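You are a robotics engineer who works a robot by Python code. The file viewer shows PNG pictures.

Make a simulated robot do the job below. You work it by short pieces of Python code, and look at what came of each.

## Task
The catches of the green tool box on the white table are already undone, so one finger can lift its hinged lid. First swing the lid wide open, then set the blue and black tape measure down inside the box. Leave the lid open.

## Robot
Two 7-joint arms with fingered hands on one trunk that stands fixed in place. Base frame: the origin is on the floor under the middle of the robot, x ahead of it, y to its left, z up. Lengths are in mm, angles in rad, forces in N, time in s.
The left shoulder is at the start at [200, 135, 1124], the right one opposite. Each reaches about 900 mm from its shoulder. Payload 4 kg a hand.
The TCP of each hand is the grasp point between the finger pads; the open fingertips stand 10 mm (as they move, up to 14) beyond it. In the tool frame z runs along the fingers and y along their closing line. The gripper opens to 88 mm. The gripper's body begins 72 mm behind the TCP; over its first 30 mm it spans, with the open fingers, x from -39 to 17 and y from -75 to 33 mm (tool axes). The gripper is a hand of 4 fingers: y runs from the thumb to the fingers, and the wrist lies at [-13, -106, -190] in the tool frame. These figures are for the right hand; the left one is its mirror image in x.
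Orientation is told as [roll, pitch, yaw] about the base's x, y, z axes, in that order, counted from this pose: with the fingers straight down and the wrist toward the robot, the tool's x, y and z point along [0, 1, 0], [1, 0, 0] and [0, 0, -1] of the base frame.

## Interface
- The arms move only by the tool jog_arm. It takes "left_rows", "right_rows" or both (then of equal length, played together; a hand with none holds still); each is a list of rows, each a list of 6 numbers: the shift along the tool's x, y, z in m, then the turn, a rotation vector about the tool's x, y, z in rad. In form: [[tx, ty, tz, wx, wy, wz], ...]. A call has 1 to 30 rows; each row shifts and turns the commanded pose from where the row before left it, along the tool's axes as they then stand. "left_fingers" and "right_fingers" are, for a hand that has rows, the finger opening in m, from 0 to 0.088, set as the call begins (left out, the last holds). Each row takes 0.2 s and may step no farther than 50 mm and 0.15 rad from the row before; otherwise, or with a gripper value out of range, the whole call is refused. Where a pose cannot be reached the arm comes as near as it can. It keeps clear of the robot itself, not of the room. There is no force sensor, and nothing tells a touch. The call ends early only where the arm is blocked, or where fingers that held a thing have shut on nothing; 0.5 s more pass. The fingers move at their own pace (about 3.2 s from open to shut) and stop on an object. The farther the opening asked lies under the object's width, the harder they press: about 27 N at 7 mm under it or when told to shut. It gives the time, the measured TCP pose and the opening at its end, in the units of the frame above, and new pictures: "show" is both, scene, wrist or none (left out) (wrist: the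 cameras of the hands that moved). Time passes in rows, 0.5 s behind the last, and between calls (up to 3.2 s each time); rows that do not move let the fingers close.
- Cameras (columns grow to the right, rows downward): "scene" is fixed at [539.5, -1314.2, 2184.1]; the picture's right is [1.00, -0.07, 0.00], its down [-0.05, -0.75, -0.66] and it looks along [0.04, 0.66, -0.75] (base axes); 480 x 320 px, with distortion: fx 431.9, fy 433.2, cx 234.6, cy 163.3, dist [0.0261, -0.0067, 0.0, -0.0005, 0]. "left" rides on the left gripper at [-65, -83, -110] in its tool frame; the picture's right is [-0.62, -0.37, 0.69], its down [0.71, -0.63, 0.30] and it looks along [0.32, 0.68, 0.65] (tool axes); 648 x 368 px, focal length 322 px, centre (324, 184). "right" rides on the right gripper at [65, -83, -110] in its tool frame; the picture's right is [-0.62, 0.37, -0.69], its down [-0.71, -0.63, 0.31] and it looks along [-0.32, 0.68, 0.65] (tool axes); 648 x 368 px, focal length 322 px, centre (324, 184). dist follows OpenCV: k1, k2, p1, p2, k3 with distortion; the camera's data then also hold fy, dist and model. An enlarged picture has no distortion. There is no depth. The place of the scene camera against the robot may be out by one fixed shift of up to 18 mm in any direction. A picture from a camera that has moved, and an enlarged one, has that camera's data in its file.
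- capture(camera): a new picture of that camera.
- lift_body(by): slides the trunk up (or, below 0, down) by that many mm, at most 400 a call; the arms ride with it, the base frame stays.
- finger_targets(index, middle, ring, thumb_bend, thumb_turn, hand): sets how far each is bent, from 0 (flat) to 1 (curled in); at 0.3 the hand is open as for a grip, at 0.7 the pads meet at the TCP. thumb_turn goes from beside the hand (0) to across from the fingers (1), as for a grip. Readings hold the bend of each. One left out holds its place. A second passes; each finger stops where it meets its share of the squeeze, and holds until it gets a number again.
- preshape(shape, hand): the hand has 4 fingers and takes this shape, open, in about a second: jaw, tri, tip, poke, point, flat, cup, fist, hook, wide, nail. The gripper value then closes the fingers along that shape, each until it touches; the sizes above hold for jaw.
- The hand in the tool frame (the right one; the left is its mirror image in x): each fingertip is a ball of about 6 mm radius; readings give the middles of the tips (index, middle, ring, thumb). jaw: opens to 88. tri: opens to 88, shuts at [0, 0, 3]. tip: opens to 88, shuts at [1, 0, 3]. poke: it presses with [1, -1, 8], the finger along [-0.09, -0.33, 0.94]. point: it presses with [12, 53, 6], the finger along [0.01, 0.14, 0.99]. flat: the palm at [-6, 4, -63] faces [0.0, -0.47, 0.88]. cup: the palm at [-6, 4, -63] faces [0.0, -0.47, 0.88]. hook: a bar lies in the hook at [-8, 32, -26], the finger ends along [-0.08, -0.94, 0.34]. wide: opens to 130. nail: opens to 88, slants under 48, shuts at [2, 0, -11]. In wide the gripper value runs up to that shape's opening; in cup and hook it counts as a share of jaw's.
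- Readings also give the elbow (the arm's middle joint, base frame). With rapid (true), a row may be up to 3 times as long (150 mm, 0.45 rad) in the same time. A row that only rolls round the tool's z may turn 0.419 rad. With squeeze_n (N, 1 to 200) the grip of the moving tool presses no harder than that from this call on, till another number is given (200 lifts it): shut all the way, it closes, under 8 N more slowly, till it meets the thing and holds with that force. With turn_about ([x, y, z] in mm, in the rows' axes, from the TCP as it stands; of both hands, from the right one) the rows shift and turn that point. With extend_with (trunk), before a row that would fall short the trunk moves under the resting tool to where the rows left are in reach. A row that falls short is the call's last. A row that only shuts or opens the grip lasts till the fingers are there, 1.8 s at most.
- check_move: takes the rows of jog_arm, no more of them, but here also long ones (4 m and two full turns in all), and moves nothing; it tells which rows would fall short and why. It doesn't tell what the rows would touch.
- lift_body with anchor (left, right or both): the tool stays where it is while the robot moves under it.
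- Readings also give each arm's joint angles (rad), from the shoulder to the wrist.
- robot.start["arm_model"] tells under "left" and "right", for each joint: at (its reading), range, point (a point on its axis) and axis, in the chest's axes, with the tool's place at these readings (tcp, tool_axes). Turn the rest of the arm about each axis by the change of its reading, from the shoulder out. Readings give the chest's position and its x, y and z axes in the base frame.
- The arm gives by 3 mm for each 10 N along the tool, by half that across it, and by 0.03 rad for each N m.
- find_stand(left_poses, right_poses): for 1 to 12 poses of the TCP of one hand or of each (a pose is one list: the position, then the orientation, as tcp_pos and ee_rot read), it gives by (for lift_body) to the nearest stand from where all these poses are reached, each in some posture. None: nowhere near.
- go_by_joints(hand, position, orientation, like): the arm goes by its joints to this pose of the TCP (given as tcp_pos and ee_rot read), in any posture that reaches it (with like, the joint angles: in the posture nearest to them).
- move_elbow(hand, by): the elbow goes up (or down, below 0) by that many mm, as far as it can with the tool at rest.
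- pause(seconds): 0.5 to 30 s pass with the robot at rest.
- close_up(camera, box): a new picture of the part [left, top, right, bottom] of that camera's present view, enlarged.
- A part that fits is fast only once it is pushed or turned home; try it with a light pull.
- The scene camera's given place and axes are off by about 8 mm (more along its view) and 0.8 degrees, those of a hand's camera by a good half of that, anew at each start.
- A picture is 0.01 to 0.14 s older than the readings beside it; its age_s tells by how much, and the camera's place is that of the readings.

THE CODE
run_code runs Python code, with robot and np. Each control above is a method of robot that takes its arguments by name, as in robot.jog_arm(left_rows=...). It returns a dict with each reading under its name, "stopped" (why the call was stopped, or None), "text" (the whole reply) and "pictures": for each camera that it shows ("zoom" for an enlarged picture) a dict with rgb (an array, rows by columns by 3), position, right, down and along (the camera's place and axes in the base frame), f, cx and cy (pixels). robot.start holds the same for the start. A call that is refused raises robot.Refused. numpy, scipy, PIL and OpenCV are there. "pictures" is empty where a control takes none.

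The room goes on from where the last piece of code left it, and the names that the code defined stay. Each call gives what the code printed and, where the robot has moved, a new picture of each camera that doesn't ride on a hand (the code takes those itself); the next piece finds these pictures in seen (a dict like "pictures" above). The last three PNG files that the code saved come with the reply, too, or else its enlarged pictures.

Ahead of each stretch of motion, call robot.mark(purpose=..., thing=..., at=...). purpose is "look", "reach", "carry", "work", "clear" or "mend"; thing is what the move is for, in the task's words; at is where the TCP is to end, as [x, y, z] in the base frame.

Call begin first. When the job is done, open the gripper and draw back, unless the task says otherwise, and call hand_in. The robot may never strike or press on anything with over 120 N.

Request:
begin()

```text
The code runs in /workdir/runs/start0.
clock: 0.0
left_tcp_pos: [659.3, -57.8, 1233.9]
left_ee_rot: [0.001, 0.002, 0.0]
left_finger_gap: 87.6
left_shape: jaw
left_bend: [0.3, 0.3, 0.3, 0.3, 0.97]
left_fingertips: [[-4.4, 48.9, 2.3], [9.2, 50.1, 2.8], [23.0, 49.9, -0.3], [0.0, -49.6, 1.2]]
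left_joint angles: [-0.4, 0.113, 0.08, 1.738, -0.431, 0.745, 0.714]
left_elbow: [269.7, 101.8, 1478.5]
right_tcp_pos: [415.9, -482.3, 1154.4]
right_ee_rot: [0.0, 0.001, 0.001]
right_finger_gap: 87.6
right_shape: jaw
right_bend: [0.3, 0.3, 0.3, 0.3, 0.97]
right_fingertips: [[4.2, 48.4, 1.8], [-9.0, 49.5, 2.7], [-23.2, 49.9, 0.4], [-0.1, -50.0, 1.3]]
right_joint angles: [1.192, 0.127, -0.094, 1.981, 0.78, 0.988, -1.714]
right_elbow: [226.3, -213.3, 1473.4]
trunk travel left (down, up): [-579.0, 191.0]
chest position: [201.4, -0.4, 1124.0]
chest axes: [[1.0, -0.0002, -0.0011], [0.0002, 1.0, 0.0004], [0.0011, -0.0004, 1.0]]
at 0 s; pictures: scene
```

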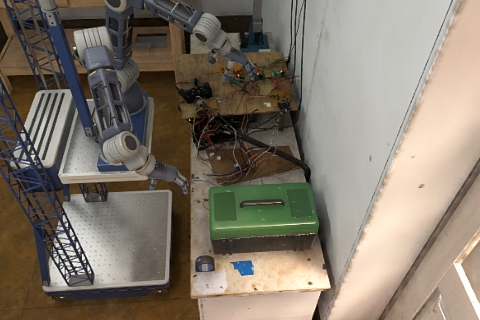

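```python
from PIL import Image
import json
print(robot.start.keys())
print(robot.start['text'])
print(json.dumps(robot.start['arm_model'],default=str))
def save(p,name,scale=1):
    im=Image.fromarray(p['rgb'])
    if scale!=1: im=im.resize((int(im.width*scale),int(im.height*scale)),Image.LANCZOS)
    im.save(name)
r=robot.close_up(camera='scene',box=[170,160,350,310])
z0=r['pictures']['zoom']; print({k:v for k,v in z0.items() if k!='rgb'}, z0['rgb'].shape)
save(z0,'z0.png')
r=robot.capture(camera='right'); R0=r['pictures']['right']; save(R0,'r0.png')
r=robot.capture(camera='left'); L0=r['pictures']['left']; save(L0,'l0.png')
S0=robot.start['pictures']['scene']
print({k:v for k,v in S0.items() if k!='rgb'})
print({k:v for k,v in R0.items() if k!='rgb'})
```

```text
dict_keys(['stopped', 'text', 'clock', 'left_tcp_pos', 'left_ee_rot', 'left_finger_gap', 'left_shape', 'left_bend', 'left_fingertips', 'left_joint angles', 'left_elbow', 'right_tcp_pos', 'right_ee_rot', 'right_finger_gap', 'right_shape', 'right_bend', 'right_fingertips', 'right_joint angles', 'right_elbow', 'trunk travel left (down, up)', 'chest position', 'chest axes', 'pictures', 'arm_model'])
clock: 0.0
left_tcp_pos: [659.3, -57.8, 1233.9]
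left_ee_rot: [0.001, 0.002, 0.0]
left_finger_gap: 87.6
left_shape: jaw
left_bend: [0.3, 0.3, 0.3, 0.3, 0.97]
left_fingertips: [[-4.4, 48.9, 2.3], [9.2, 50.1, 2.8], [23.0, 49.9, -0.3], [0.0, -49.6, 1.2]]
left_joint angles: [-0.4, 0.113, 0.08, 1.738, -0.431, 0.745, 0.714]
left_elbow: [269.7, 101.8, 1478.5]
right_tcp_pos: [415.9, -482.3, 1154.4]
right_ee_rot: [0.0, 0.001, 0.001]
right_finger_gap: 87.6
right_shape: jaw
right_bend: [0.3, 0.3, 0.3, 0.3, 0.97]
right_fingertips: [[4.2, 48.4, 1.8], [-9.0, 49.5, 2.7], [-23.2, 49.9, 0.4], [-0.1, -50.0, 1.3]]
right_joint angles: [1.192, 0.127, -0.094, 1.981, 0.78, 0.988, -1.714]
right_elbow: [226.3, -213.3, 1473.4]
trunk travel left (down, up): [-579.0, 191.0]
chest position: [201.4, -0.4, 1124.0]
chest axes: [[1.0, -0.0002, -0.0011], [0.0002, 1.0, 0.0004], [0.0011, -0.0004, 1.0]]
{"left": {"at": [-0.39898, 0.11345, 0.07976, 1.73905, -0.43197, 0.74613, 0.71349], "range": [[-2.16421, 2.16421], [-1.46608, 2.05949], [-2.56563, 2.56563], [0.03491, 2.56563], [-2.86234, 2.86234], [-2.00713, 2.00713], [-3.00197, 3.00197]], "point": [[-1.1, 135.4, -149.5], [-1.3, 135.4, 0.5], [9.9, 130.7, 107.9], [68.5, 102.7, 354.5], [164.9, 52.8, 361.8], [350.1, -43.8, 301.7], [392.3, -43.8, 245.8]], "axis": [[-0.0011, 0.0004, 1.0], [0.3885, 0.9214, 0.0001], [-0.1032, 0.0436, -0.9937], [0.4603, 0.8877, -0.0088], [-0.852, 0.4445, 0.2764], [0.5224, 0.7561, 0.3943], [-0.6028, 0.0004, 0.7979]], "slides": [false, false, false, false, false, false, false], "tcp": [456.2, -56.5, 112.0], "tool_axes": [[0.0002, 1.0, -0.0003], [1.0, -0.0002, 0.0012], [0.0012, -0.0004, -1.0]]}, "right": {"at": [1.19119, 0.12706, -0.09442, 1.98095, 0.77964, 0.98751, -1.71339], "range": [[-2.16421, 2.16421], [-1.46608, 2.05949], [-2.56563, 2.56563], [0.03491, 2.56563], [-2.86234, 2.86234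], [-2.00713, 2.00713], [-3.00197, 3.00197]], "point": [[-1.1, -134.6, -149.4], [-1.3, -134.6, 0.6], [3.7, -147.3, 107.8], [25.6, -212.1, 353.4], [55.5, -314.7, 333.0], [107.0, -494.3, 222.0], [149.2, -494.3, 166.2]], "axis": [[0.0011, -0.0004, -1.0], [0.9288, 0.3705, 0.0009], [0.0458, -0.1174, 0.992], [0.9594, 0.282, -0.011], [0.2371, -0.8264, -0.5107], [0.7899, -0.1421, 0.5966], [0.6026, -0.0004, -0.798]], "slides": [false, false, false, false, false, false, false], "tcp": [213.1, -481.8, 32.3], "tool_axes": [[0.0002, 1.0, -0.0003], [1.0, -0.0002, 0.001], [0.001, -0.0003, -1.0]]}}
{'position': array([  539.5, -1314.2,  2184.1]), 'right': array([ 0.9977, -0.0684,  0.    ]), 'down': array([-0.0515, -0.7508, -0.6585]), 'along': array([ 0.045 ,  0.657 , -0.7525]), 'f': 927.0, 'cx': 185.5, 'cy': 6.9, 'age_s': 0.13} (320, 480, 3)
{'position': array([  539.5, -1314.2,  2184.1]), 'right': array([ 0.9977, -0.0684,  0.    ]), 'down': array([-0.0515, -0.7508, -0.6585]), 'along': array([ 0.045 ,  0.657 , -0.7525]), 'f': 431.9, 'cx': 234.6, 'cy': 163.3, 'fy': 433.2, 'dist': array([ 0.0261, -0.0067,  0.    , -0.0005,  0.    ]), 'model': 'radial', 'age_s': 0.13}
{'position': array([ 333.8, -416.5, 1263.4]), 'right': array([ 0.3697, -0.6209,  0.6913]), 'down': array([-0.6307, -0.7141, -0.304 ]), 'along': array([ 0.6823, -0.3236, -0.6556]), 'f': 322.4, 'cx': 324.0, 'cy': 184.0, 'age_s': 0.11}
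at 0 s; pictures: z0.png, r0.png, l0.png
```

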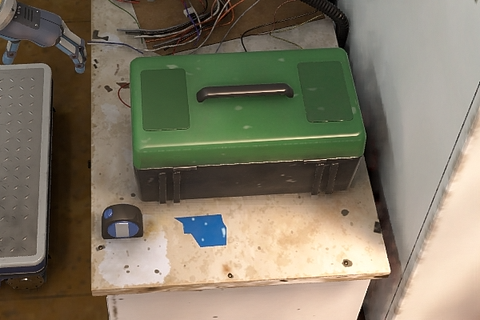

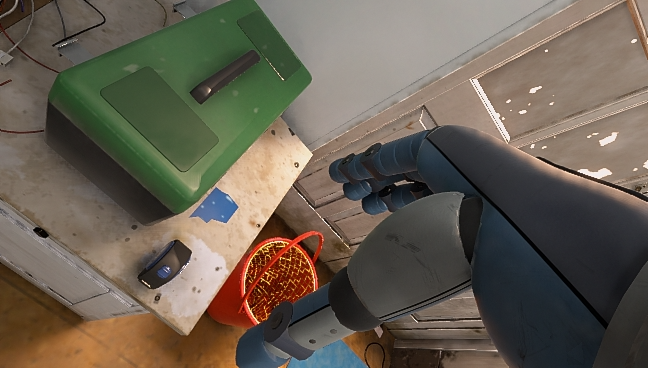

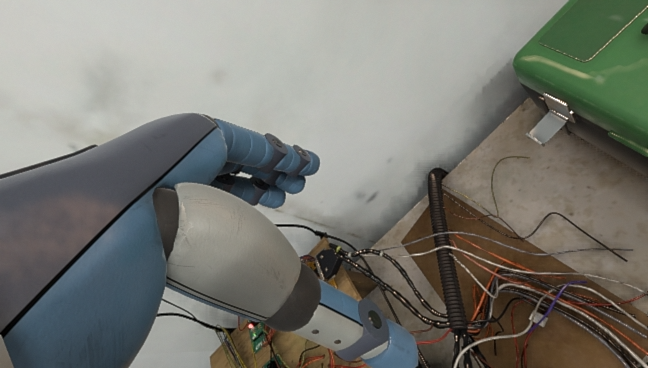

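```python
def cu(cam,box,name=None,scale=1):
    p=robot.close_up(camera=cam,box=box)['pictures']['zoom']
    if name: save(p,name,scale)
    return p
zs=cu('scene',[195,170,330,260],'zs.png',2)
zr=cu('right',[20,0,340,240],'zr.png',2)
zl=cu('left',[480,0,648,180],'zl.png',2)
for p in (zs,zr,zl): print({k:v for k,v in p.items() if k!='rgb'}, p['rgb'].shape)
```

```text
{'position': array([  539.5, -1314.2,  2184.1]), 'right': array([ 0.9977, -0.0684,  0.    ]), 'down': array([-0.0515, -0.7508, -0.6585]), 'along': array([ 0.045 ,  0.657 , -0.7525]), 'f': 1537.0, 'cx': 140.7, 'cy': -23.4, 'age_s': 0.13} (320, 480, 3)
{'position': array([ 333.8, -416.5, 1263.4]), 'right': array([ 0.3697, -0.6209,  0.6913]), 'down': array([-0.6307, -0.7141, -0.304 ]), 'along': array([ 0.6823, -0.3236, -0.6556]), 'f': 494.4, 'cx': 496.8, 'cy': 282.1, 'age_s': 0.11} (368, 648, 3)
{'position': array([ 575.7, -123.3, 1342.2]), 'right': array([-0.3691, -0.6202, -0.6921]), 'down': array([-0.6311,  0.7139, -0.3033]), 'along': array([ 0.6823,  0.3248, -0.655 ]), 'f': 659.1, 'cx': -14.4, 'cy': 376.2, 'age_s': 0.123} (368, 648, 3)
at 0 s; pictures: zs.png, zr.png, zl.png
```

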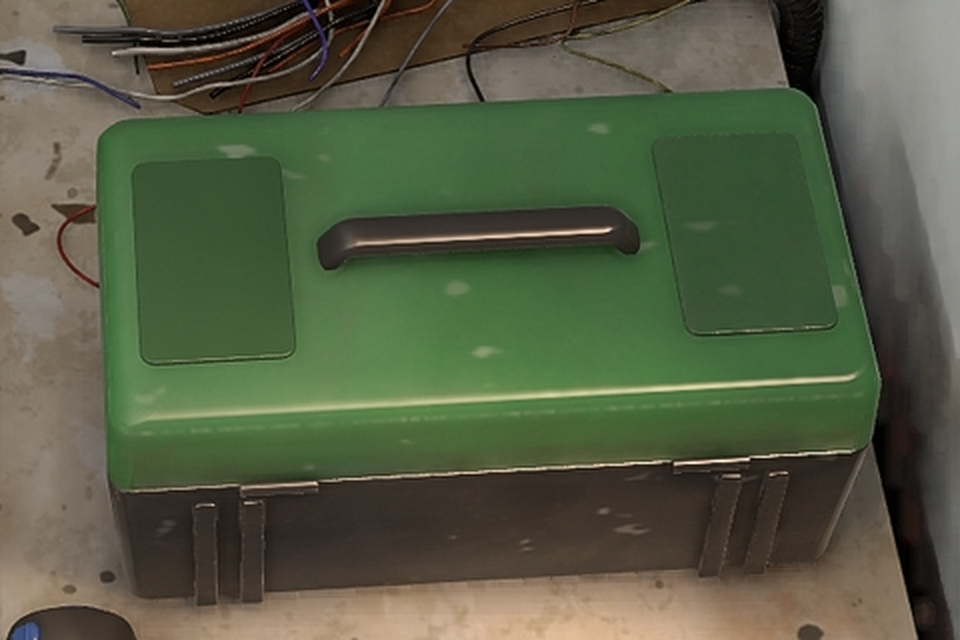

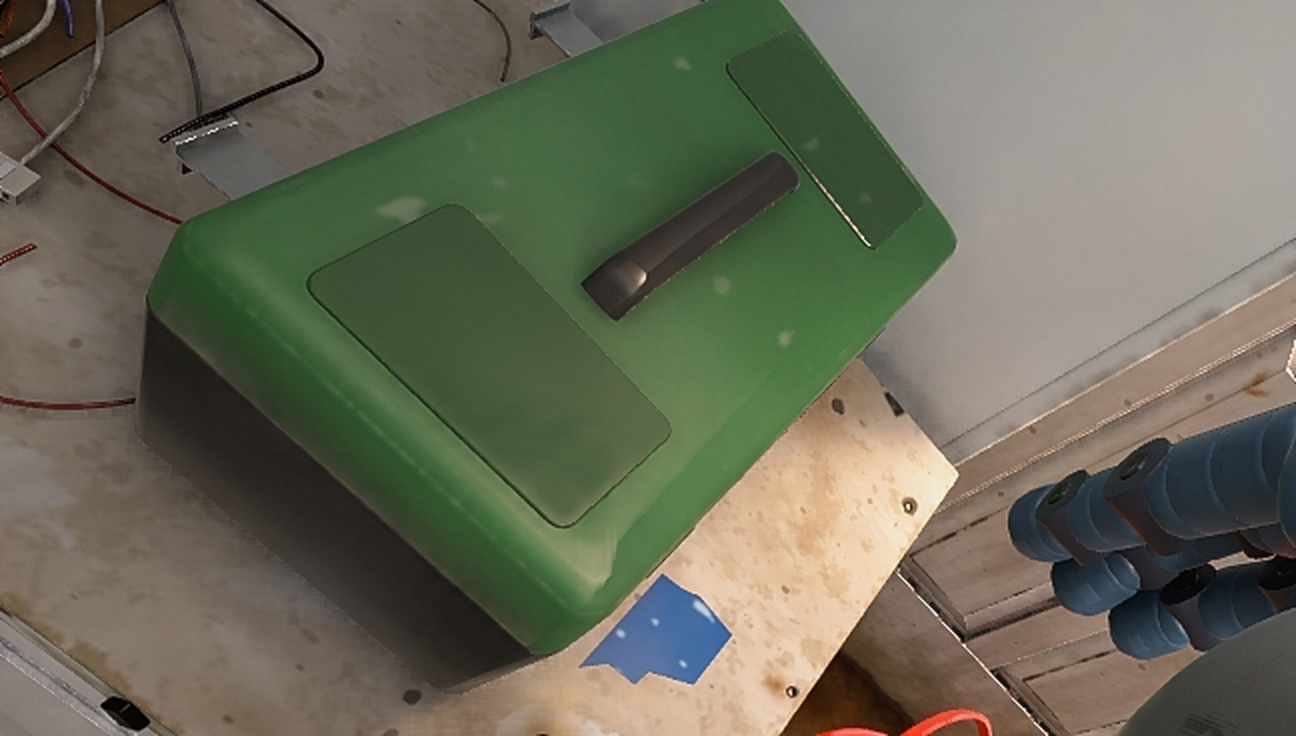

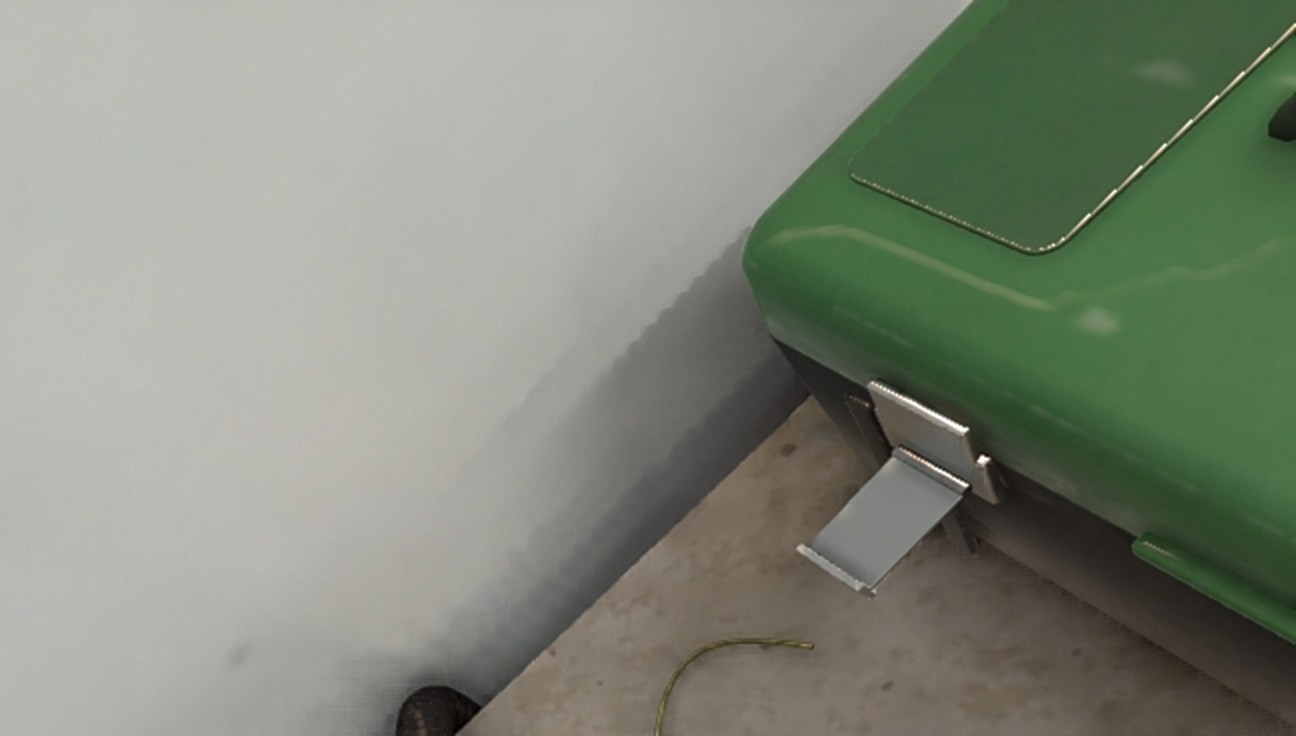

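```python
def ray(p,u,v,s=1):
    u=(u+0.5)/s-0.5; v=(v+0.5)/s-0.5
    d=p['right']*(u-p['cx'])/p['f']+p['down']*(v-p['cy'])/p.get('fy',p['f'])+p['along']
    return np.array(p['position'],float), d/np.linalg.norm(d)
def tri(*rays):
    A=np.zeros((3,3));b=np.zeros(3)
    for o,d in rays:
        M=np.eye(3)-np.outer(d,d);A+=M;b+=M@o
    X=np.linalg.solve(A,b)
    return X.round(1),[round(float(np.linalg.norm(np.cross(X-o,d))),1) for o,d in rays]
def atz(r,z):
    o,d=r; return (o+d*(z-o[2])/d[2]).round(1)
def proj(p,X,s=1):
    d=np.array(X,float)-p['position']; z=d@p['along']
    return np.array([(p['cx']+p['f']*(d@p['right'])/z+.5)*s-.5,(p['cy']+p.get('fy',p['f'])*(d@p['down'])/z+.5)*s-.5])
pts={'spotA':((599,128),(682,64),(1098,320)),'spotB':((700,225),(811,145),(1165,71)),'spotC':((457,288),(721,285),None),'spotD':((485,351),(785,338),None),'spotE':((236,151),(403,209),None),
'p1':((135,166),(308,283),None),'p2':((278,160),(455,204),None),'p3':((294,353),(671,436),None),'p4':((144,362),(562,527),None),
'q1':((654,141),(727,66),(1040,253)),'q2':((795,135),(795,31),(849,174)),'q3':((836,325),(922,207),None),'q4':((689,332),(872,246),None)}
for k,(a,b,c) in pts.items():
    rs=[ray(zs,*a,2),ray(zr,*b,2)]
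    print(k,tri(*rs), tri(rs[1],ray(zl,*c,2)) if c else '', tri(rs[0],ray(zl,*c,2)) if c else '')
zs2=cu('scene',[185,240,275,300],'zs2.png',2)
zr2=cu('right',[110,170,290,340],'zr2.png',2)
zs3=cu('scene',[180,40,340,200],'zs3.png',2)
```

```text
spotA (array([ 781.9, -305.2,  889.3]), [11.1, 11.1]) (array([ 801.1, -295.4,  886.5]), [3.2, 3.2]) (array([ 792.8, -302.7,  878.3]), [14.1, 14.1])
spotB (array([ 826.8, -371.3,  887.6]), [11.3, 11.3]) (array([ 844.4, -364.3,  888.2]), [4.0, 4.0]) (array([ 836.2, -372.3,  881.7]), [14.1, 14.1])
spotC (array([ 698. , -400.7,  885.6]), [12.4, 12.4])  
spotD (array([ 708.7, -439.5,  884. ]), [12.4, 12.4])  
spotE (array([ 588.9, -309.7,  893. ]), [12.3, 12.3])  
p1 (array([ 536.2, -317.7,  894.7]), [12.6, 12.6])  
p2 (array([ 610.7, -315.6,  890.6]), [12.1, 12.1])  
p3 (array([ 612.4, -436.1,  884.3]), [11.5, 11.5])  
p4 (array([ 539.2, -434.8,  883.9]), [14.1, 14.1])  
q1 (array([ 810. , -315.9,  889.5]), [11.3, 11.3]) (array([ 830.4, -306.2,  886.7]), [3.2, 3.2]) (array([ 821.2, -313.5,  879.5]), [14.6, 14.6])
q2 (array([ 886.1, -315.2,  887. ]), [11.1, 11.1]) (array([ 902.9, -306.4,  887.9]), [3.0, 3.0]) (array([ 895.9, -314. ,  879.9]), [13.5, 13.5])
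q3 (array([ 887.3, -436.1,  881.6]), [9.9, 9.9])  
q4 (array([ 812.6, -435.1,  885.5]), [12.7, 12.7])
at 0 s; pictures: zs2.png, zr2.png, zs3.png
```

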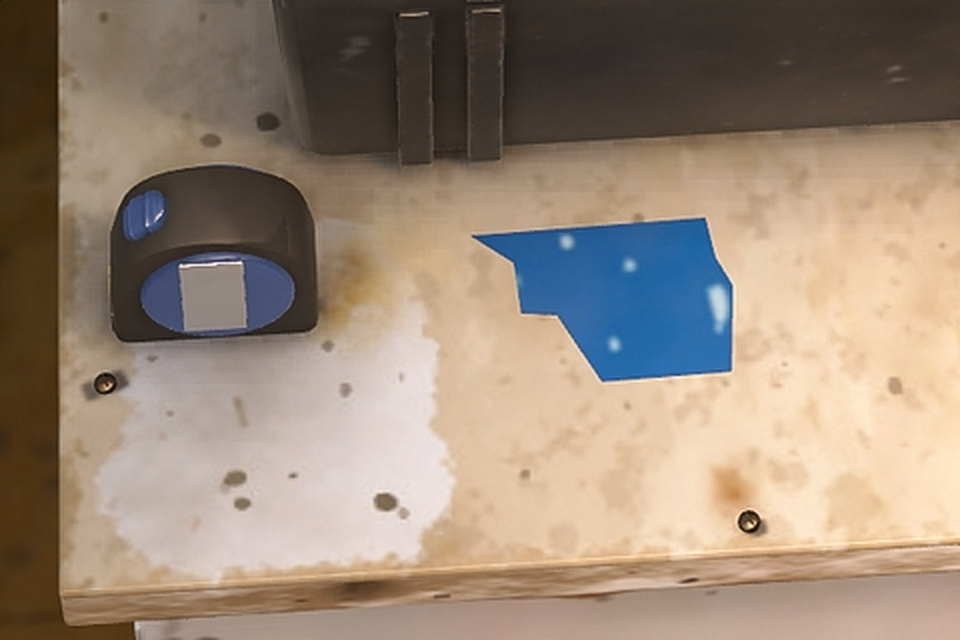

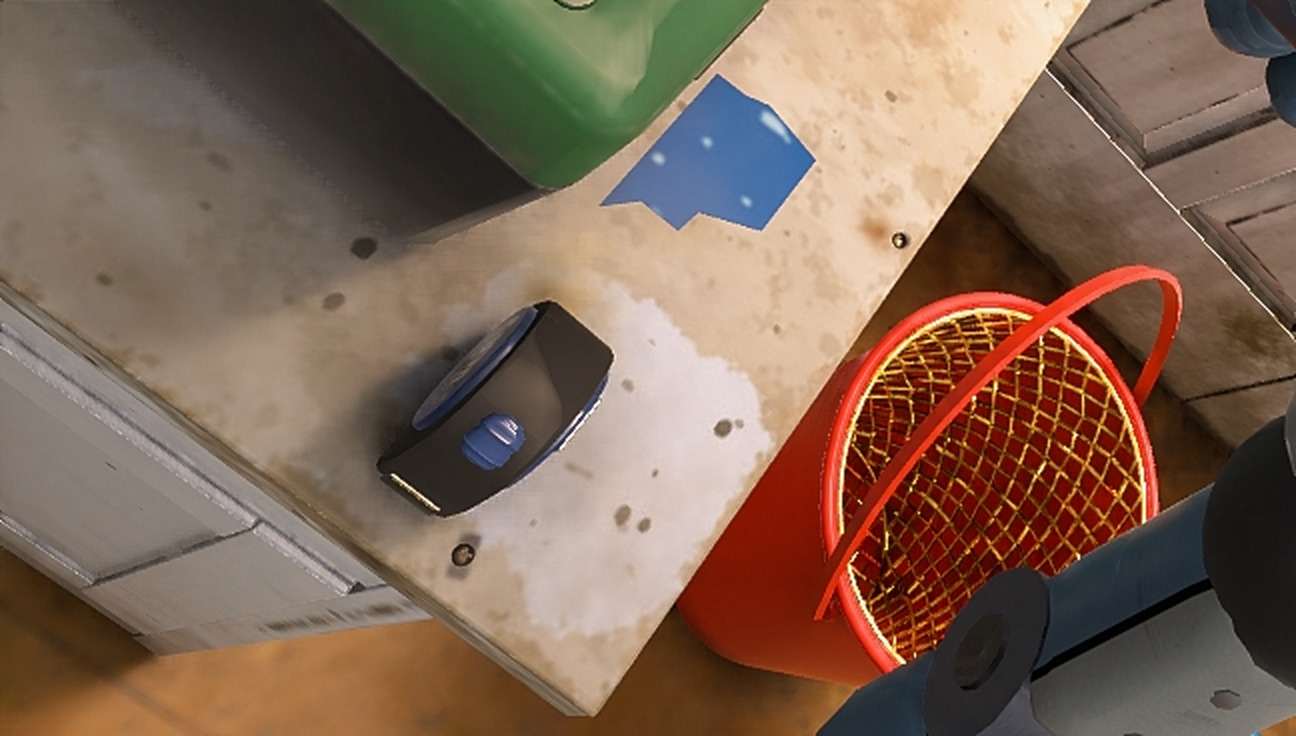

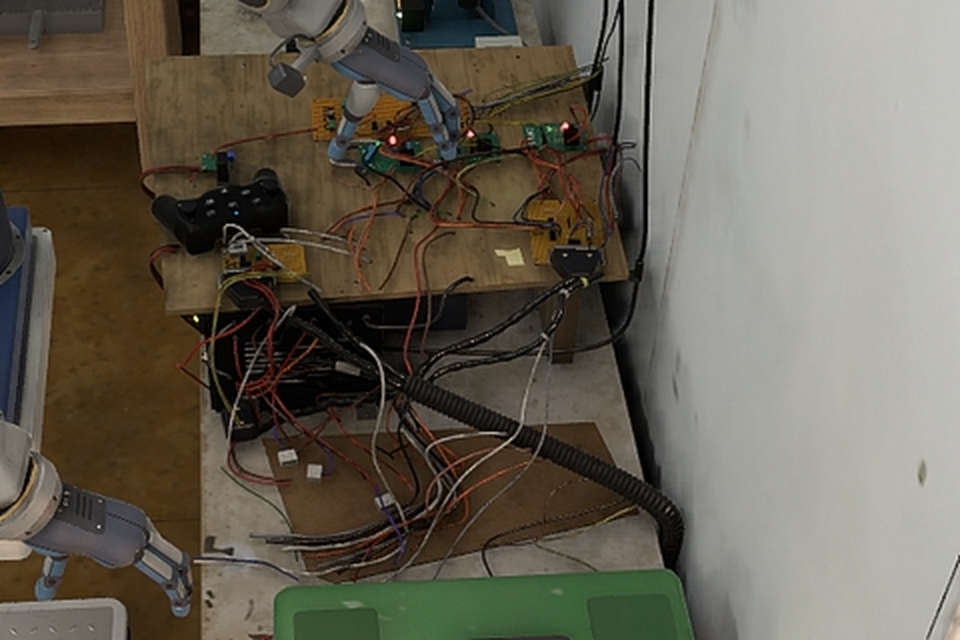

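```python
from scipy.spatial.transform import Rotation as Rot
from PIL import ImageDraw
R0m=np.array([[0,1,0],[1,0,0],[0,0,-1]],float).T
def Rtool(rpy): return Rot.from_euler('xyz',rpy).as_matrix()@R0m
def rpy_of(R): return Rot.from_matrix(R@R0m.T).as_euler('xyz')
st=robot.start
def tips(st,h): return np.array(st[h+'_tcp_pos'])+np.array(st[h+'_fingertips'])@Rtool(st[h+'_ee_rot']).T
zh1=cu('scene',[125,150,205,203]); zh2=cu('scene',[195,35,275,88])
def mark(p,Xs,name,s=2,col='red'):
    im=Image.fromarray(p['rgb']).resize((p['rgb'].shape[1]*s,p['rgb'].shape[0]*s),Image.LANCZOS)
    d=ImageDraw.Draw(im)
    for X in Xs:
        u,v=proj(p,X,s); d.ellipse([u-3,v-3,u+3,v+3],outline=col)
    im.save(name)
mark(zh1,tips(st,'right'),'a.png'); mark(zh2,tips(st,'left'),'b.png')
print([proj(zh1,X,2).round() for X in tips(st,'right')]);print([proj(zh2,X,2).round() for X in tips(st,'left')])
zl2=cu('left',[400,130,648,368],'c.png',2)
```

```text
[array([797., 380.]), array([801., 422.]), array([803., 461.]), array([407., 412.])]
[array([752., 459.]), array([752., 432.]), array([747., 396.]), array([422., 460.])]
at 0 s; pictures: a.png, b.png, c.png
```

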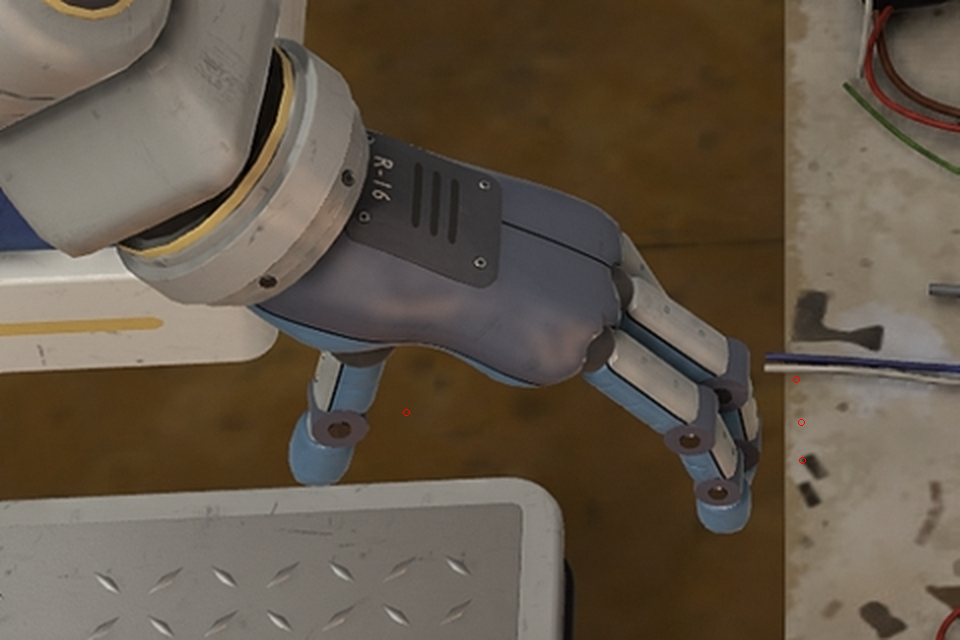

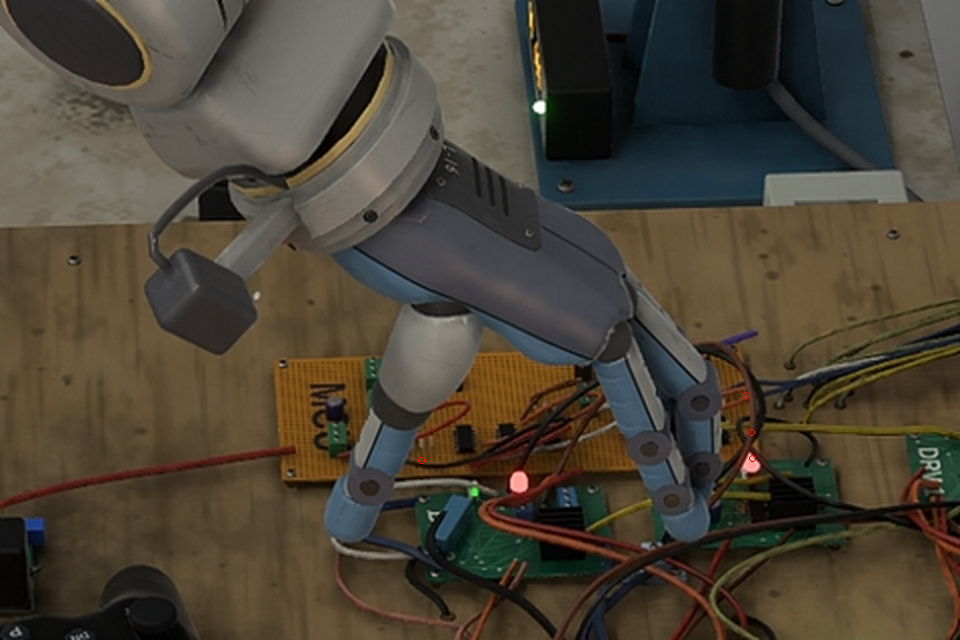

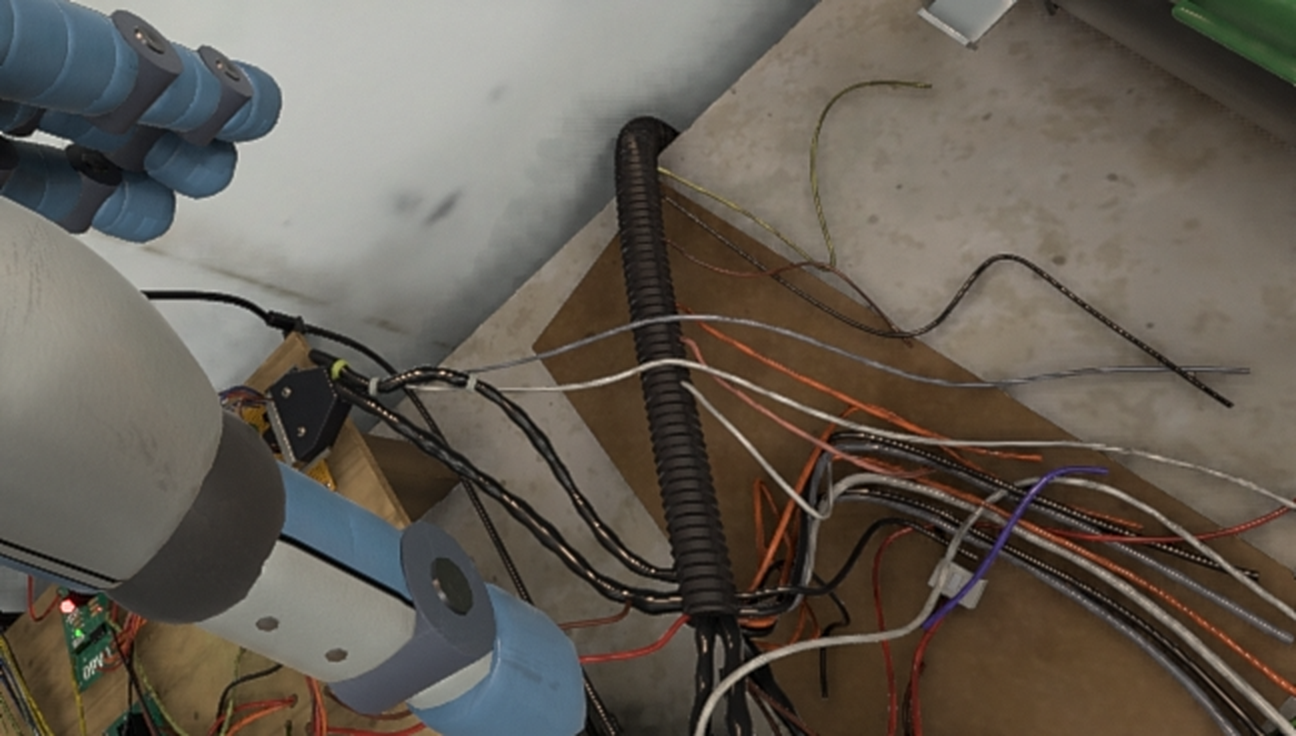

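```python
mark(R0,tips(st,'right'),'a.png'); mark(L0,tips(st,'left'),'b.png')
print([proj(R0,X,2).round() for X in tips(st,'right')]);print([proj(L0,X,2).round() for X in tips(st,'left')])
zr3=cu('right',[0,0,250,140],'c.png',2)
```

```text
[array([683., 352.]), array([710., 383.]), array([744., 414.]), array([518., 705.])]
[array([613., 346.]), array([584., 378.]), array([549., 408.]), array([774., 693.])]
at 0 s; pictures: a.png, b.png, c.png
```

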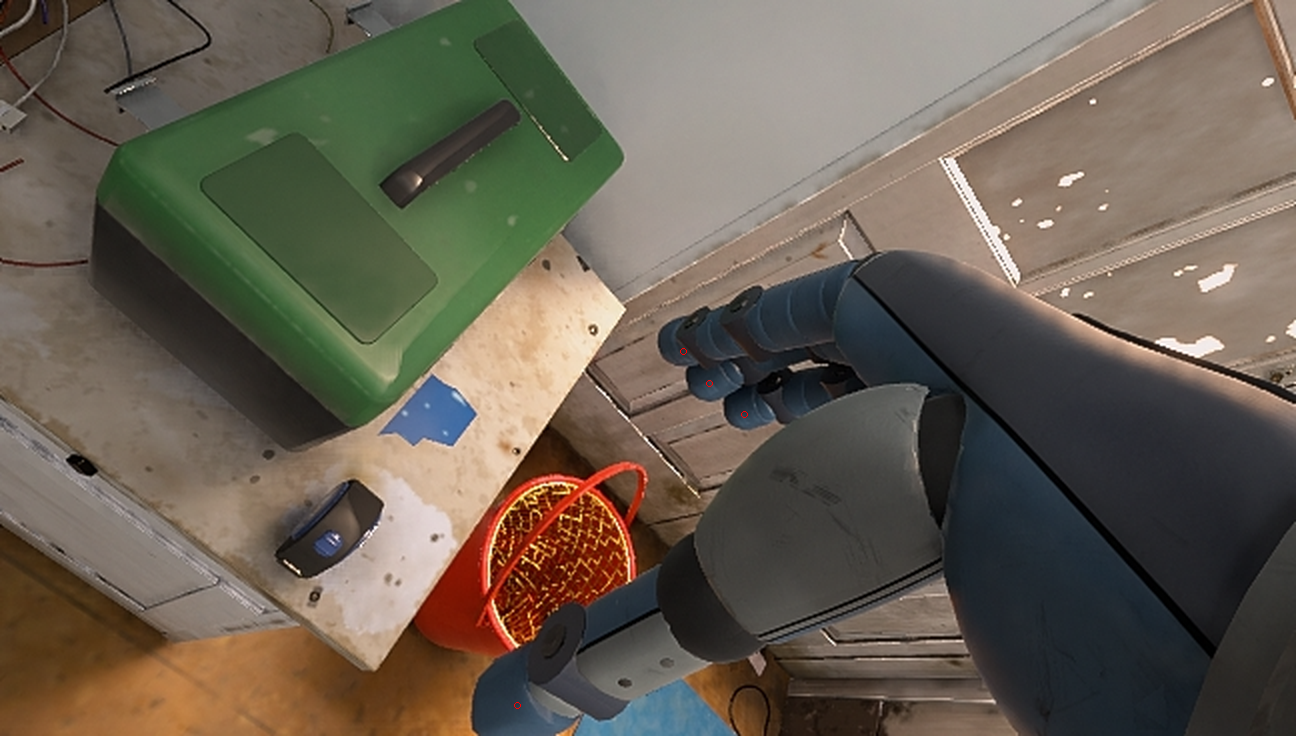

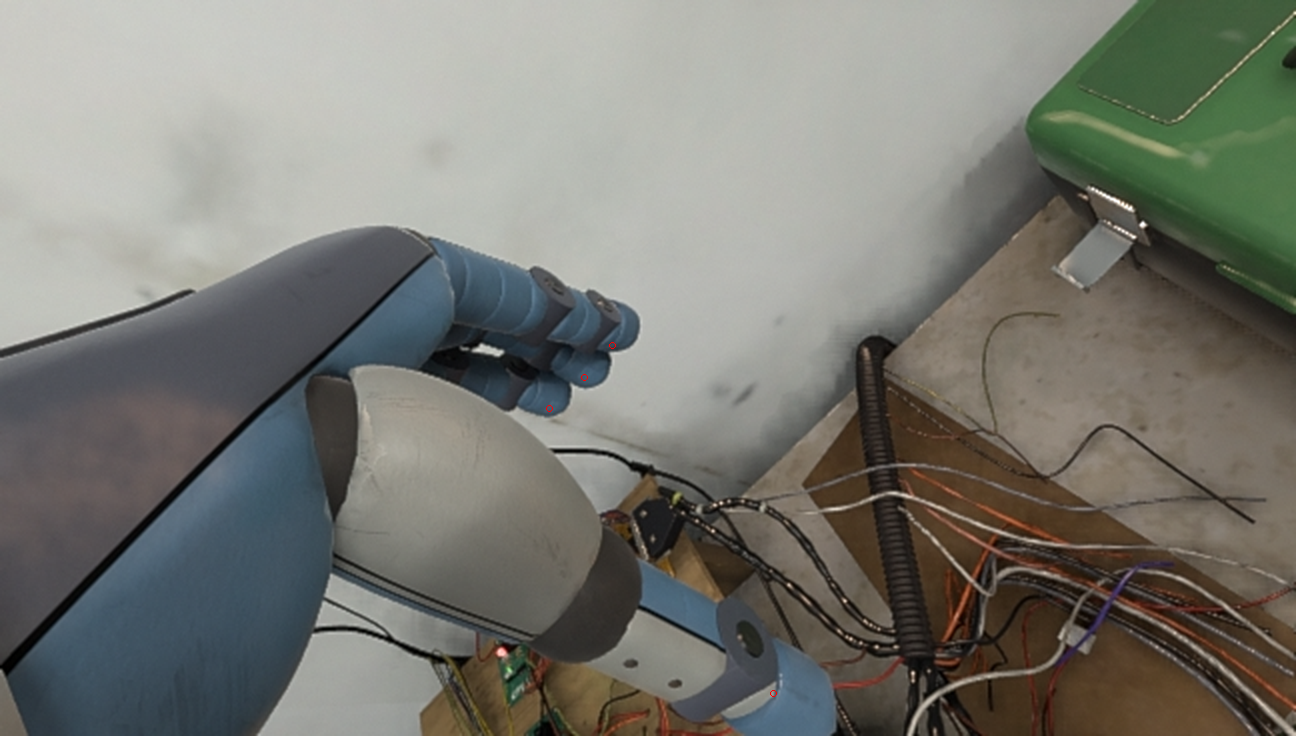

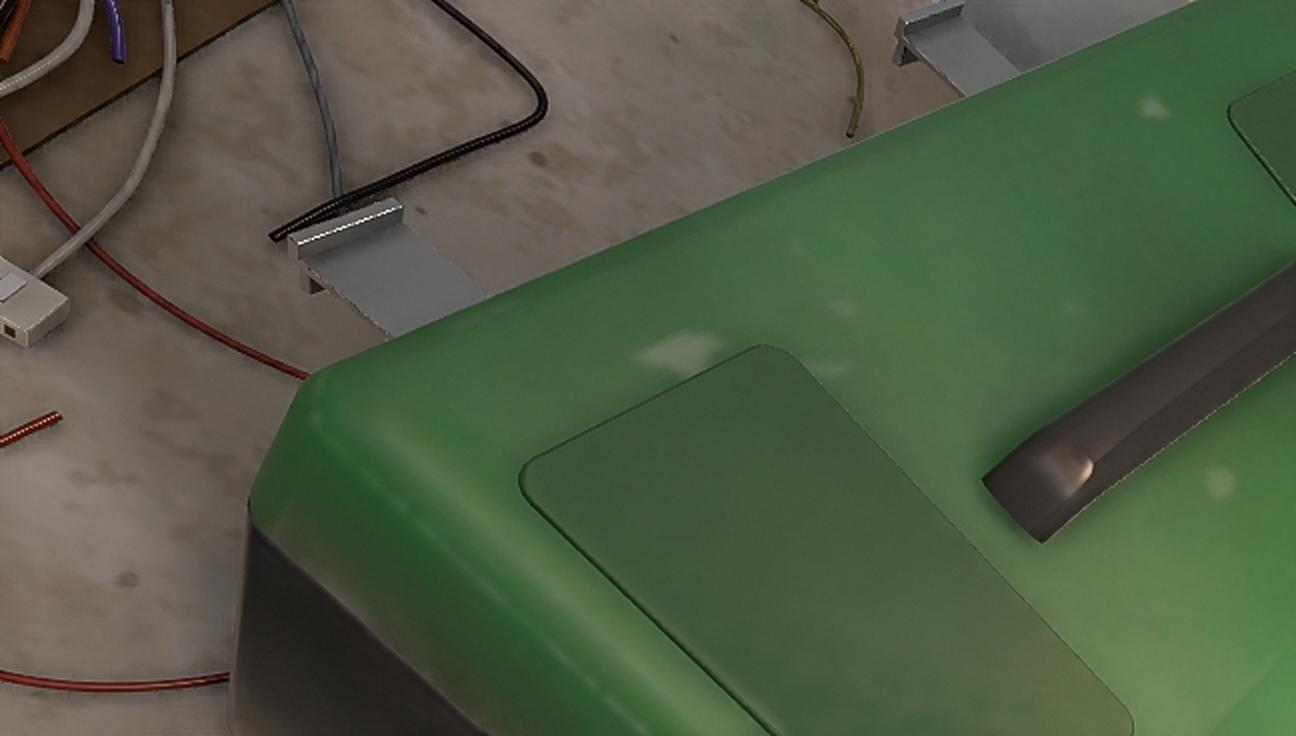

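```python
from scipy.optimize import least_squares
obs=[] # name, cam, pic, u,v, scale, sigma(px in scaled)
def add(n,cam,p,uv,s=2,sg=2.): obs.append((n,cam,p,np.array(uv,float),s,sg))
for k,(a,b,c) in pts.items():
    sg=2 if k.startswith('spot') else 4
    add('L_'+k,'scene',zs,a,sg=sg); add('L_'+k,'right',zr,b,sg=sg)
    if c: add('L_'+k,'left',zl,c,sg=sg)
for i,(a,b) in enumerate([((567,242),(658,158)),((629,265),(707,142)),((614,344),(746,202)),((105,383),(462,554)),((749,521),(900,240)),((267,121),(363,247)),((211,140),(333,301)),((385,501),(723,428)),((234,478),(623,515)),((242,503),(644,524)),((471,235),(600,205)),((731,371),(816,160))]):
    add(f'T_{i}','scene',zs2,a); add(f'T_{i}','right',zr2,b)
add('T_s3','scene',z0,(347,263),1,1); add('T_s3','right',zr,(909,506))
add('wy','left',zl2,(930,86)); add('wy','right',zr3,(851,135))
add('wb','left',zl2,(1231,405)); add('wb','right',zr3,(273,238))
add('wp','left',zl2,(1107,471)); add('wp','right',zr3,(119,60)); add('wp','scene',zs,(312,78))
tr=tips(st,'right'); tl=tips(st,'left')
known={f'R{i}':tr[i] for i in range(4)}; known.update({f'Lf{i}':tl[i] for i in range(4)})
add('R2','scene',zh1,(724,510),sg=8); add('R3','scene',zh1,(320,460),sg=10); add('Lf0','scene',zh2,(686,518),sg=8); add('Lf3','scene',zh2,(348,516),sg=10)
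add('R0','right',R0,(682,342),sg=6); add('R1','right',R0,(709,378),sg=6); add('R2','right',R0,(746,407),sg=6); add('R3','right',R0,(514,706),sg=14)
add('Lf0','left',L0,(616,326),sg=6); add('Lf1','left',L0,(588,364),sg=6); add('Lf2','left',L0,(549,394),sg=6); add('Lf3','left',L0,(793,700),sg=14)
cams=['scene','right','left']
def corr(p,c):
    A=np.array([p['right'],p['down'],p['along']]).T
    U,_,Vt=np.linalg.svd(A);A=U@Vt
    B=A@Rot.from_rotvec(c[3:]).as_matrix()
    q=dict(p); q['position']=p['position']+A@c[:3]; q['right'],q['down'],q['along']=B.T
    return q
def BA():
    names=sorted({o[0] for o in obs}-set(known))
    X0=[tri(*[ray(o[2],*o[3],o[4]) for o in obs if o[0]==n])[0] for n in names]
    x0=np.r_[np.zeros(18),885,720,np.ravel(X0)]
    def f(x):
        C={c:x[6*i:6*i+6] for i,c in enumerate(cams)}
        P=dict(known); P.update({n:x[20+3*i:23+3*i] for i,n in enumerate(names)})
        cache={}; r=[]
        for n,c,p,uv,s,sg in obs:
            if id(p) not in cache: cache[id(p)]=corr(p,C[c])
            r+=list((proj(cache[id(p)],P[n],s)-uv)/sg)
        r+=list(C['scene']/np.r_[[11]*3,[.009]*3])
        for c in cams[1:]: r+=list(C[c]/np.r_[[3]*3,[.006]*3])
        for n in names:
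            if n.startswith('L_'): r.append((P[n][2]-x[18])/1.)
            if n.startswith('T_'): r.append((P[n][2]-x[19])/.7)
        return np.array(r)
    s=least_squares(f,x0,x_scale='jac',loss='soft_l1')
    x=s.x
    return {c:x[6*i:6*i+6] for i,c in enumerate(cams)},{n:x[20+3*i:23+3*i] for i,n in enumerate(names)},x[18],x[19],s
C,P,zlid,ztab,s=BA()
np.set_printoptions(suppress=True,precision=4,linewidth=150)
print(C,zlid,ztab,s.cost,np.abs(s.fun).max())
for n in P: print(n,P[n].round(1))
print(np.sqrt(np.diag(np.linalg.inv(s.jac.T@s.jac)))[:26])
```

```text
{'scene': array([ 5.6974, -0.3617, -0.8614,  0.0096,  0.0108, -0.004 ]), 'right': array([ 0.3391,  1.7821, -1.0166,  0.0019, -0.0004,  0.0027]), 'left': array([-1.0238,  3.3011,  6.1262, -0.0047, -0.0008,  0.0016])} 879.8100368771061 698.7516871773262 10.782294625755522 2.0420577862756533
L_p1 [ 554.6 -302.6  879.9]
L_p2 [ 630.2 -301.7  879.7]
L_p3 [ 628.6 -428.4  879.8]
L_p4 [ 553.8 -427.   879.8]
L_q1 [ 835.4 -302.3  879.9]
L_q2 [ 910.2 -303.   879.7]
L_q3 [ 908.8 -428.6  879.7]
L_q4 [ 833.9 -427.   879.9]
L_spotA [ 806.1 -291.5  879.8]
L_spotB [ 850.4 -361.3  880.7]
L_spotC [ 717.3 -391.6  879.5]
L_spotD [ 727.1 -431.8  879.5]
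L_spotE [ 608.7 -294.6  879.8]
T_0 [ 634.  -499.9  698.6]
T_1 [ 655.5 -510.7  698.8]
T_10 [ 600.1 -495.2  698.9]
T_11 [ 687.7 -554.2  698.8]
T_2 [ 647.4 -541.3  698.8]
T_3 [ 468.1 -544.1  698.7]
T_4 [ 688.2 -610.8  698.9]
T_5 [ 528.2 -443.4  698.6]
T_6 [ 507.5 -449.9  698.6]
T_7 [ 563.8 -595.   698.8]
T_8 [ 512.4 -583.1  698.9]
T_9 [ 514.8 -592.3  698.8]
T_s3 [ 892.3 -601.7  698.6]
wb [ 662.6 -156.8  696.4]
wp [668.8 -98.4 698.6]
wy [ 874.3 -192.4  696.6]
[6.7392 6.1867 6.353  0.0042 0.0045 0.0035 1.1003 1.2523 1.7977 0.0036 0.0034 0.0038 1.2832 1.4104 2.578  0.0053 0.0049 0.0037 2.6626 3.435  2.0185
 1.8323 2.8197 2.2968 1.9408 2.8177]
at 0 s; pictures: none, as the robot has not moved
```

```python
def cs(p): return corr(p,C['scene'])
def cr(p): return corr(p,C['right'])
def cl(p): return corr(p,C['left'])
def aty(r,y):
    o,d=r; return (o+d*(y-o[1])/d[1]).round(1)
def atx(r,x):
    o,d=r; return (o+d*(x-o[0])/d[0]).round(1)
print('box bottom back', [atz(ray(cs(zs),*uv,2),ztab) for uv in [(140,597),(400,590),(815,562),(205,604),(757,573)]])
print('box bottom side', [atz(ray(cr(zr),*uv,2),ztab) for uv in [(143,440),(300,566),(445,692)]])
print('hinge end',tri(ray(cs(zs),241,491,2),ray(cr(zr2),697,77,2)))
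for y in (-465,-470,-475,-480): print('hinge',y,[aty(ray(cs(zs),*uv,2),y) for uv in [(241,491),(318,487),(673,467),(750,463),(135,491),(500,469),(855,452)]])
for z in (825,830,835,840):
    print('seam side',z,[atz(ray(cr(zr),*uv,2),z) for uv in [(152,314),(330,470),(530,653)]])
    print('seam front',z,[atz(ray(cl(zl),*uv,2),z) for uv in [(772,337),(860,385),(1010,468),(1130,530)]])
    print('lip',z,[atz(ray(cl(zl),*uv,2),z) for uv in [(1146,535),(1133,547),(1138,556),(1295,640)]])
print('catch',tri(ray(cl(zl),797,549,2),ray(cr(zr3),958,0,2)),tri(ray(cl(zl),866,591,2),ray(cr(zr3),897,18,2)))
print('handle',tri(ray(cs(zs),322,268,2),ray(cr(zr),617,320,2)))
zt=cu('right',[125,225,205,300],'a.png',2)
zt2=cu('scene',[185,248,230,278],'b.png',2)
zl3=cu('left',[560,100,648,170],'c.png',2)
```

```text
box bottom back [array([ 545.8, -457.7,  698.8]), array([ 687.9, -462.9,  698.8]), array([ 918.3, -460.6,  698.8]), array([ 581. , -464.4,  698.8]), array([ 885.1, -465.3,  698.8])]
box bottom side [array([ 540.2, -275.7,  698.8]), array([ 542.2, -361. ,  698.8]), array([ 540.5, -453.2,  698.8])]
hinge end (array([ 599.8, -472.3,  824. ]), [0.3, 0.3])
hinge -465 [array([ 600.5, -465. ,  812.7]), array([ 640.5, -465. ,  812.3]), array([ 826.4, -465. ,  812.1]), array([ 867. , -465. ,  811.7]), array([ 545.8, -465. ,  818.5]), array([ 735. , -465. ,  819.7]), array([ 921.9, -465. ,  816.6])]
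hinge -470 [array([ 600.2, -470. ,  820.8]), array([ 639.9, -470. ,  820.4]), array([ 824.7, -470. ,  820.2]), array([ 865.1, -470. ,  819.8]), array([ 545.8, -470. ,  826.5]), array([ 733.9, -470. ,  827.7]), array([ 919.7, -470. ,  824.7])]
hinge -475 [array([ 599.9, -475. ,  828.8]), array([ 639.4, -475. ,  828.5]), array([ 823. , -475. ,  828.3]), array([ 863.3, -475. ,  827.9]), array([ 545.8, -475. ,  834.6]), array([ 732.8, -475. ,  835.8]), array([ 917.5, -475. ,  832.7])]
hinge -480 [array([ 599.5, -480. ,  836.9]), array([ 638.8, -480. ,  836.5]), array([ 821.4, -480. ,  836.3]), array([ 861.4, -480. ,  836. ]), array([ 545.8, -480. ,  842.6]), array([ 731.6, -480. ,  843.8]), array([ 915.3, -480. ,  840.8])]
seam side 825 [array([ 531.5, -271.1,  825. ]), array([ 532. , -351.3,  825. ]), array([ 530.1, -458.3,  825. ])]
seam front 825 [array([ 920.3, -260.4,  825. ]), array([ 877.9, -260.2,  825. ]), array([ 815.2, -259.5,  825. ]), array([ 773.3, -260.1,  825. ])]
lip 825 [array([ 768.9, -261.1,  825. ]), array([ 768.6, -256.2,  825. ]), array([ 765.5, -254.7,  825. ]), array([ 718.5, -255.1,  825. ])]
seam side 830 [array([ 529.2, -272.7,  830. ]), array([ 529.8, -352.1,  830. ]), array([ 527.8, -457.8,  830. ])]
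seam front 830 [array([ 916.9, -259. ,  830. ]), array([ 875. , -258.8,  830. ]), array([ 812.9, -258.1,  830. ]), array([ 771.4, -258.8,  830. ])]
lip 830 [array([ 767. , -259.7,  830. ]), array([ 766.8, -254.9,  830. ]), array([ 763.7, -253.3,  830. ]), array([ 717.2, -253.8,  830. ])]
seam side 835 [array([ 527. , -274.4,  835. ]), array([ 527.5, -352.8,  835. ]), array([ 525.6, -457.4,  835. ])]
seam front 835 [array([ 913.6, -257.7,  835. ]), array([ 872. , -257.4,  835. ]), array([ 810.5, -256.7,  835. ]), array([ 769.5, -257.4,  835. ])]
lip 835 [array([ 765.2, -258.3,  835. ]), array([ 764.9, -253.5,  835. ]), array([ 761.9, -252. ,  835. ]), array([ 715.8, -252.5,  835. ])]
seam side 840 [array([ 524.7, -276.1,  840. ]), array([ 525.2, -353.6,  840. ]), array([ 523.3, -456.9,  840. ])]
seam front 840 [array([ 910.3, -256.3,  840. ]), array([ 869.1, -256. ,  840. ]), array([ 808.2, -255.4,  840. ]), array([ 767.6, -256. ,  840. ])]
lip 840 [array([ 763.3, -256.9,  840. ]), array([ 763.1, -252.2,  840. ]), array([ 760. , -250.7,  840. ]), array([ 714.4, -251.1,  840. ])]
catch (array([ 860.6, -205.8,  798.6]), [0.1, 0.1]) (array([ 827.4, -206.2,  801.6]), [0.3, 0.3])
handle (array([ 648.5, -376.1,  882.1]), [0.3, 0.3])
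at 0 s; pictures: a.png, b.png, c.png
```

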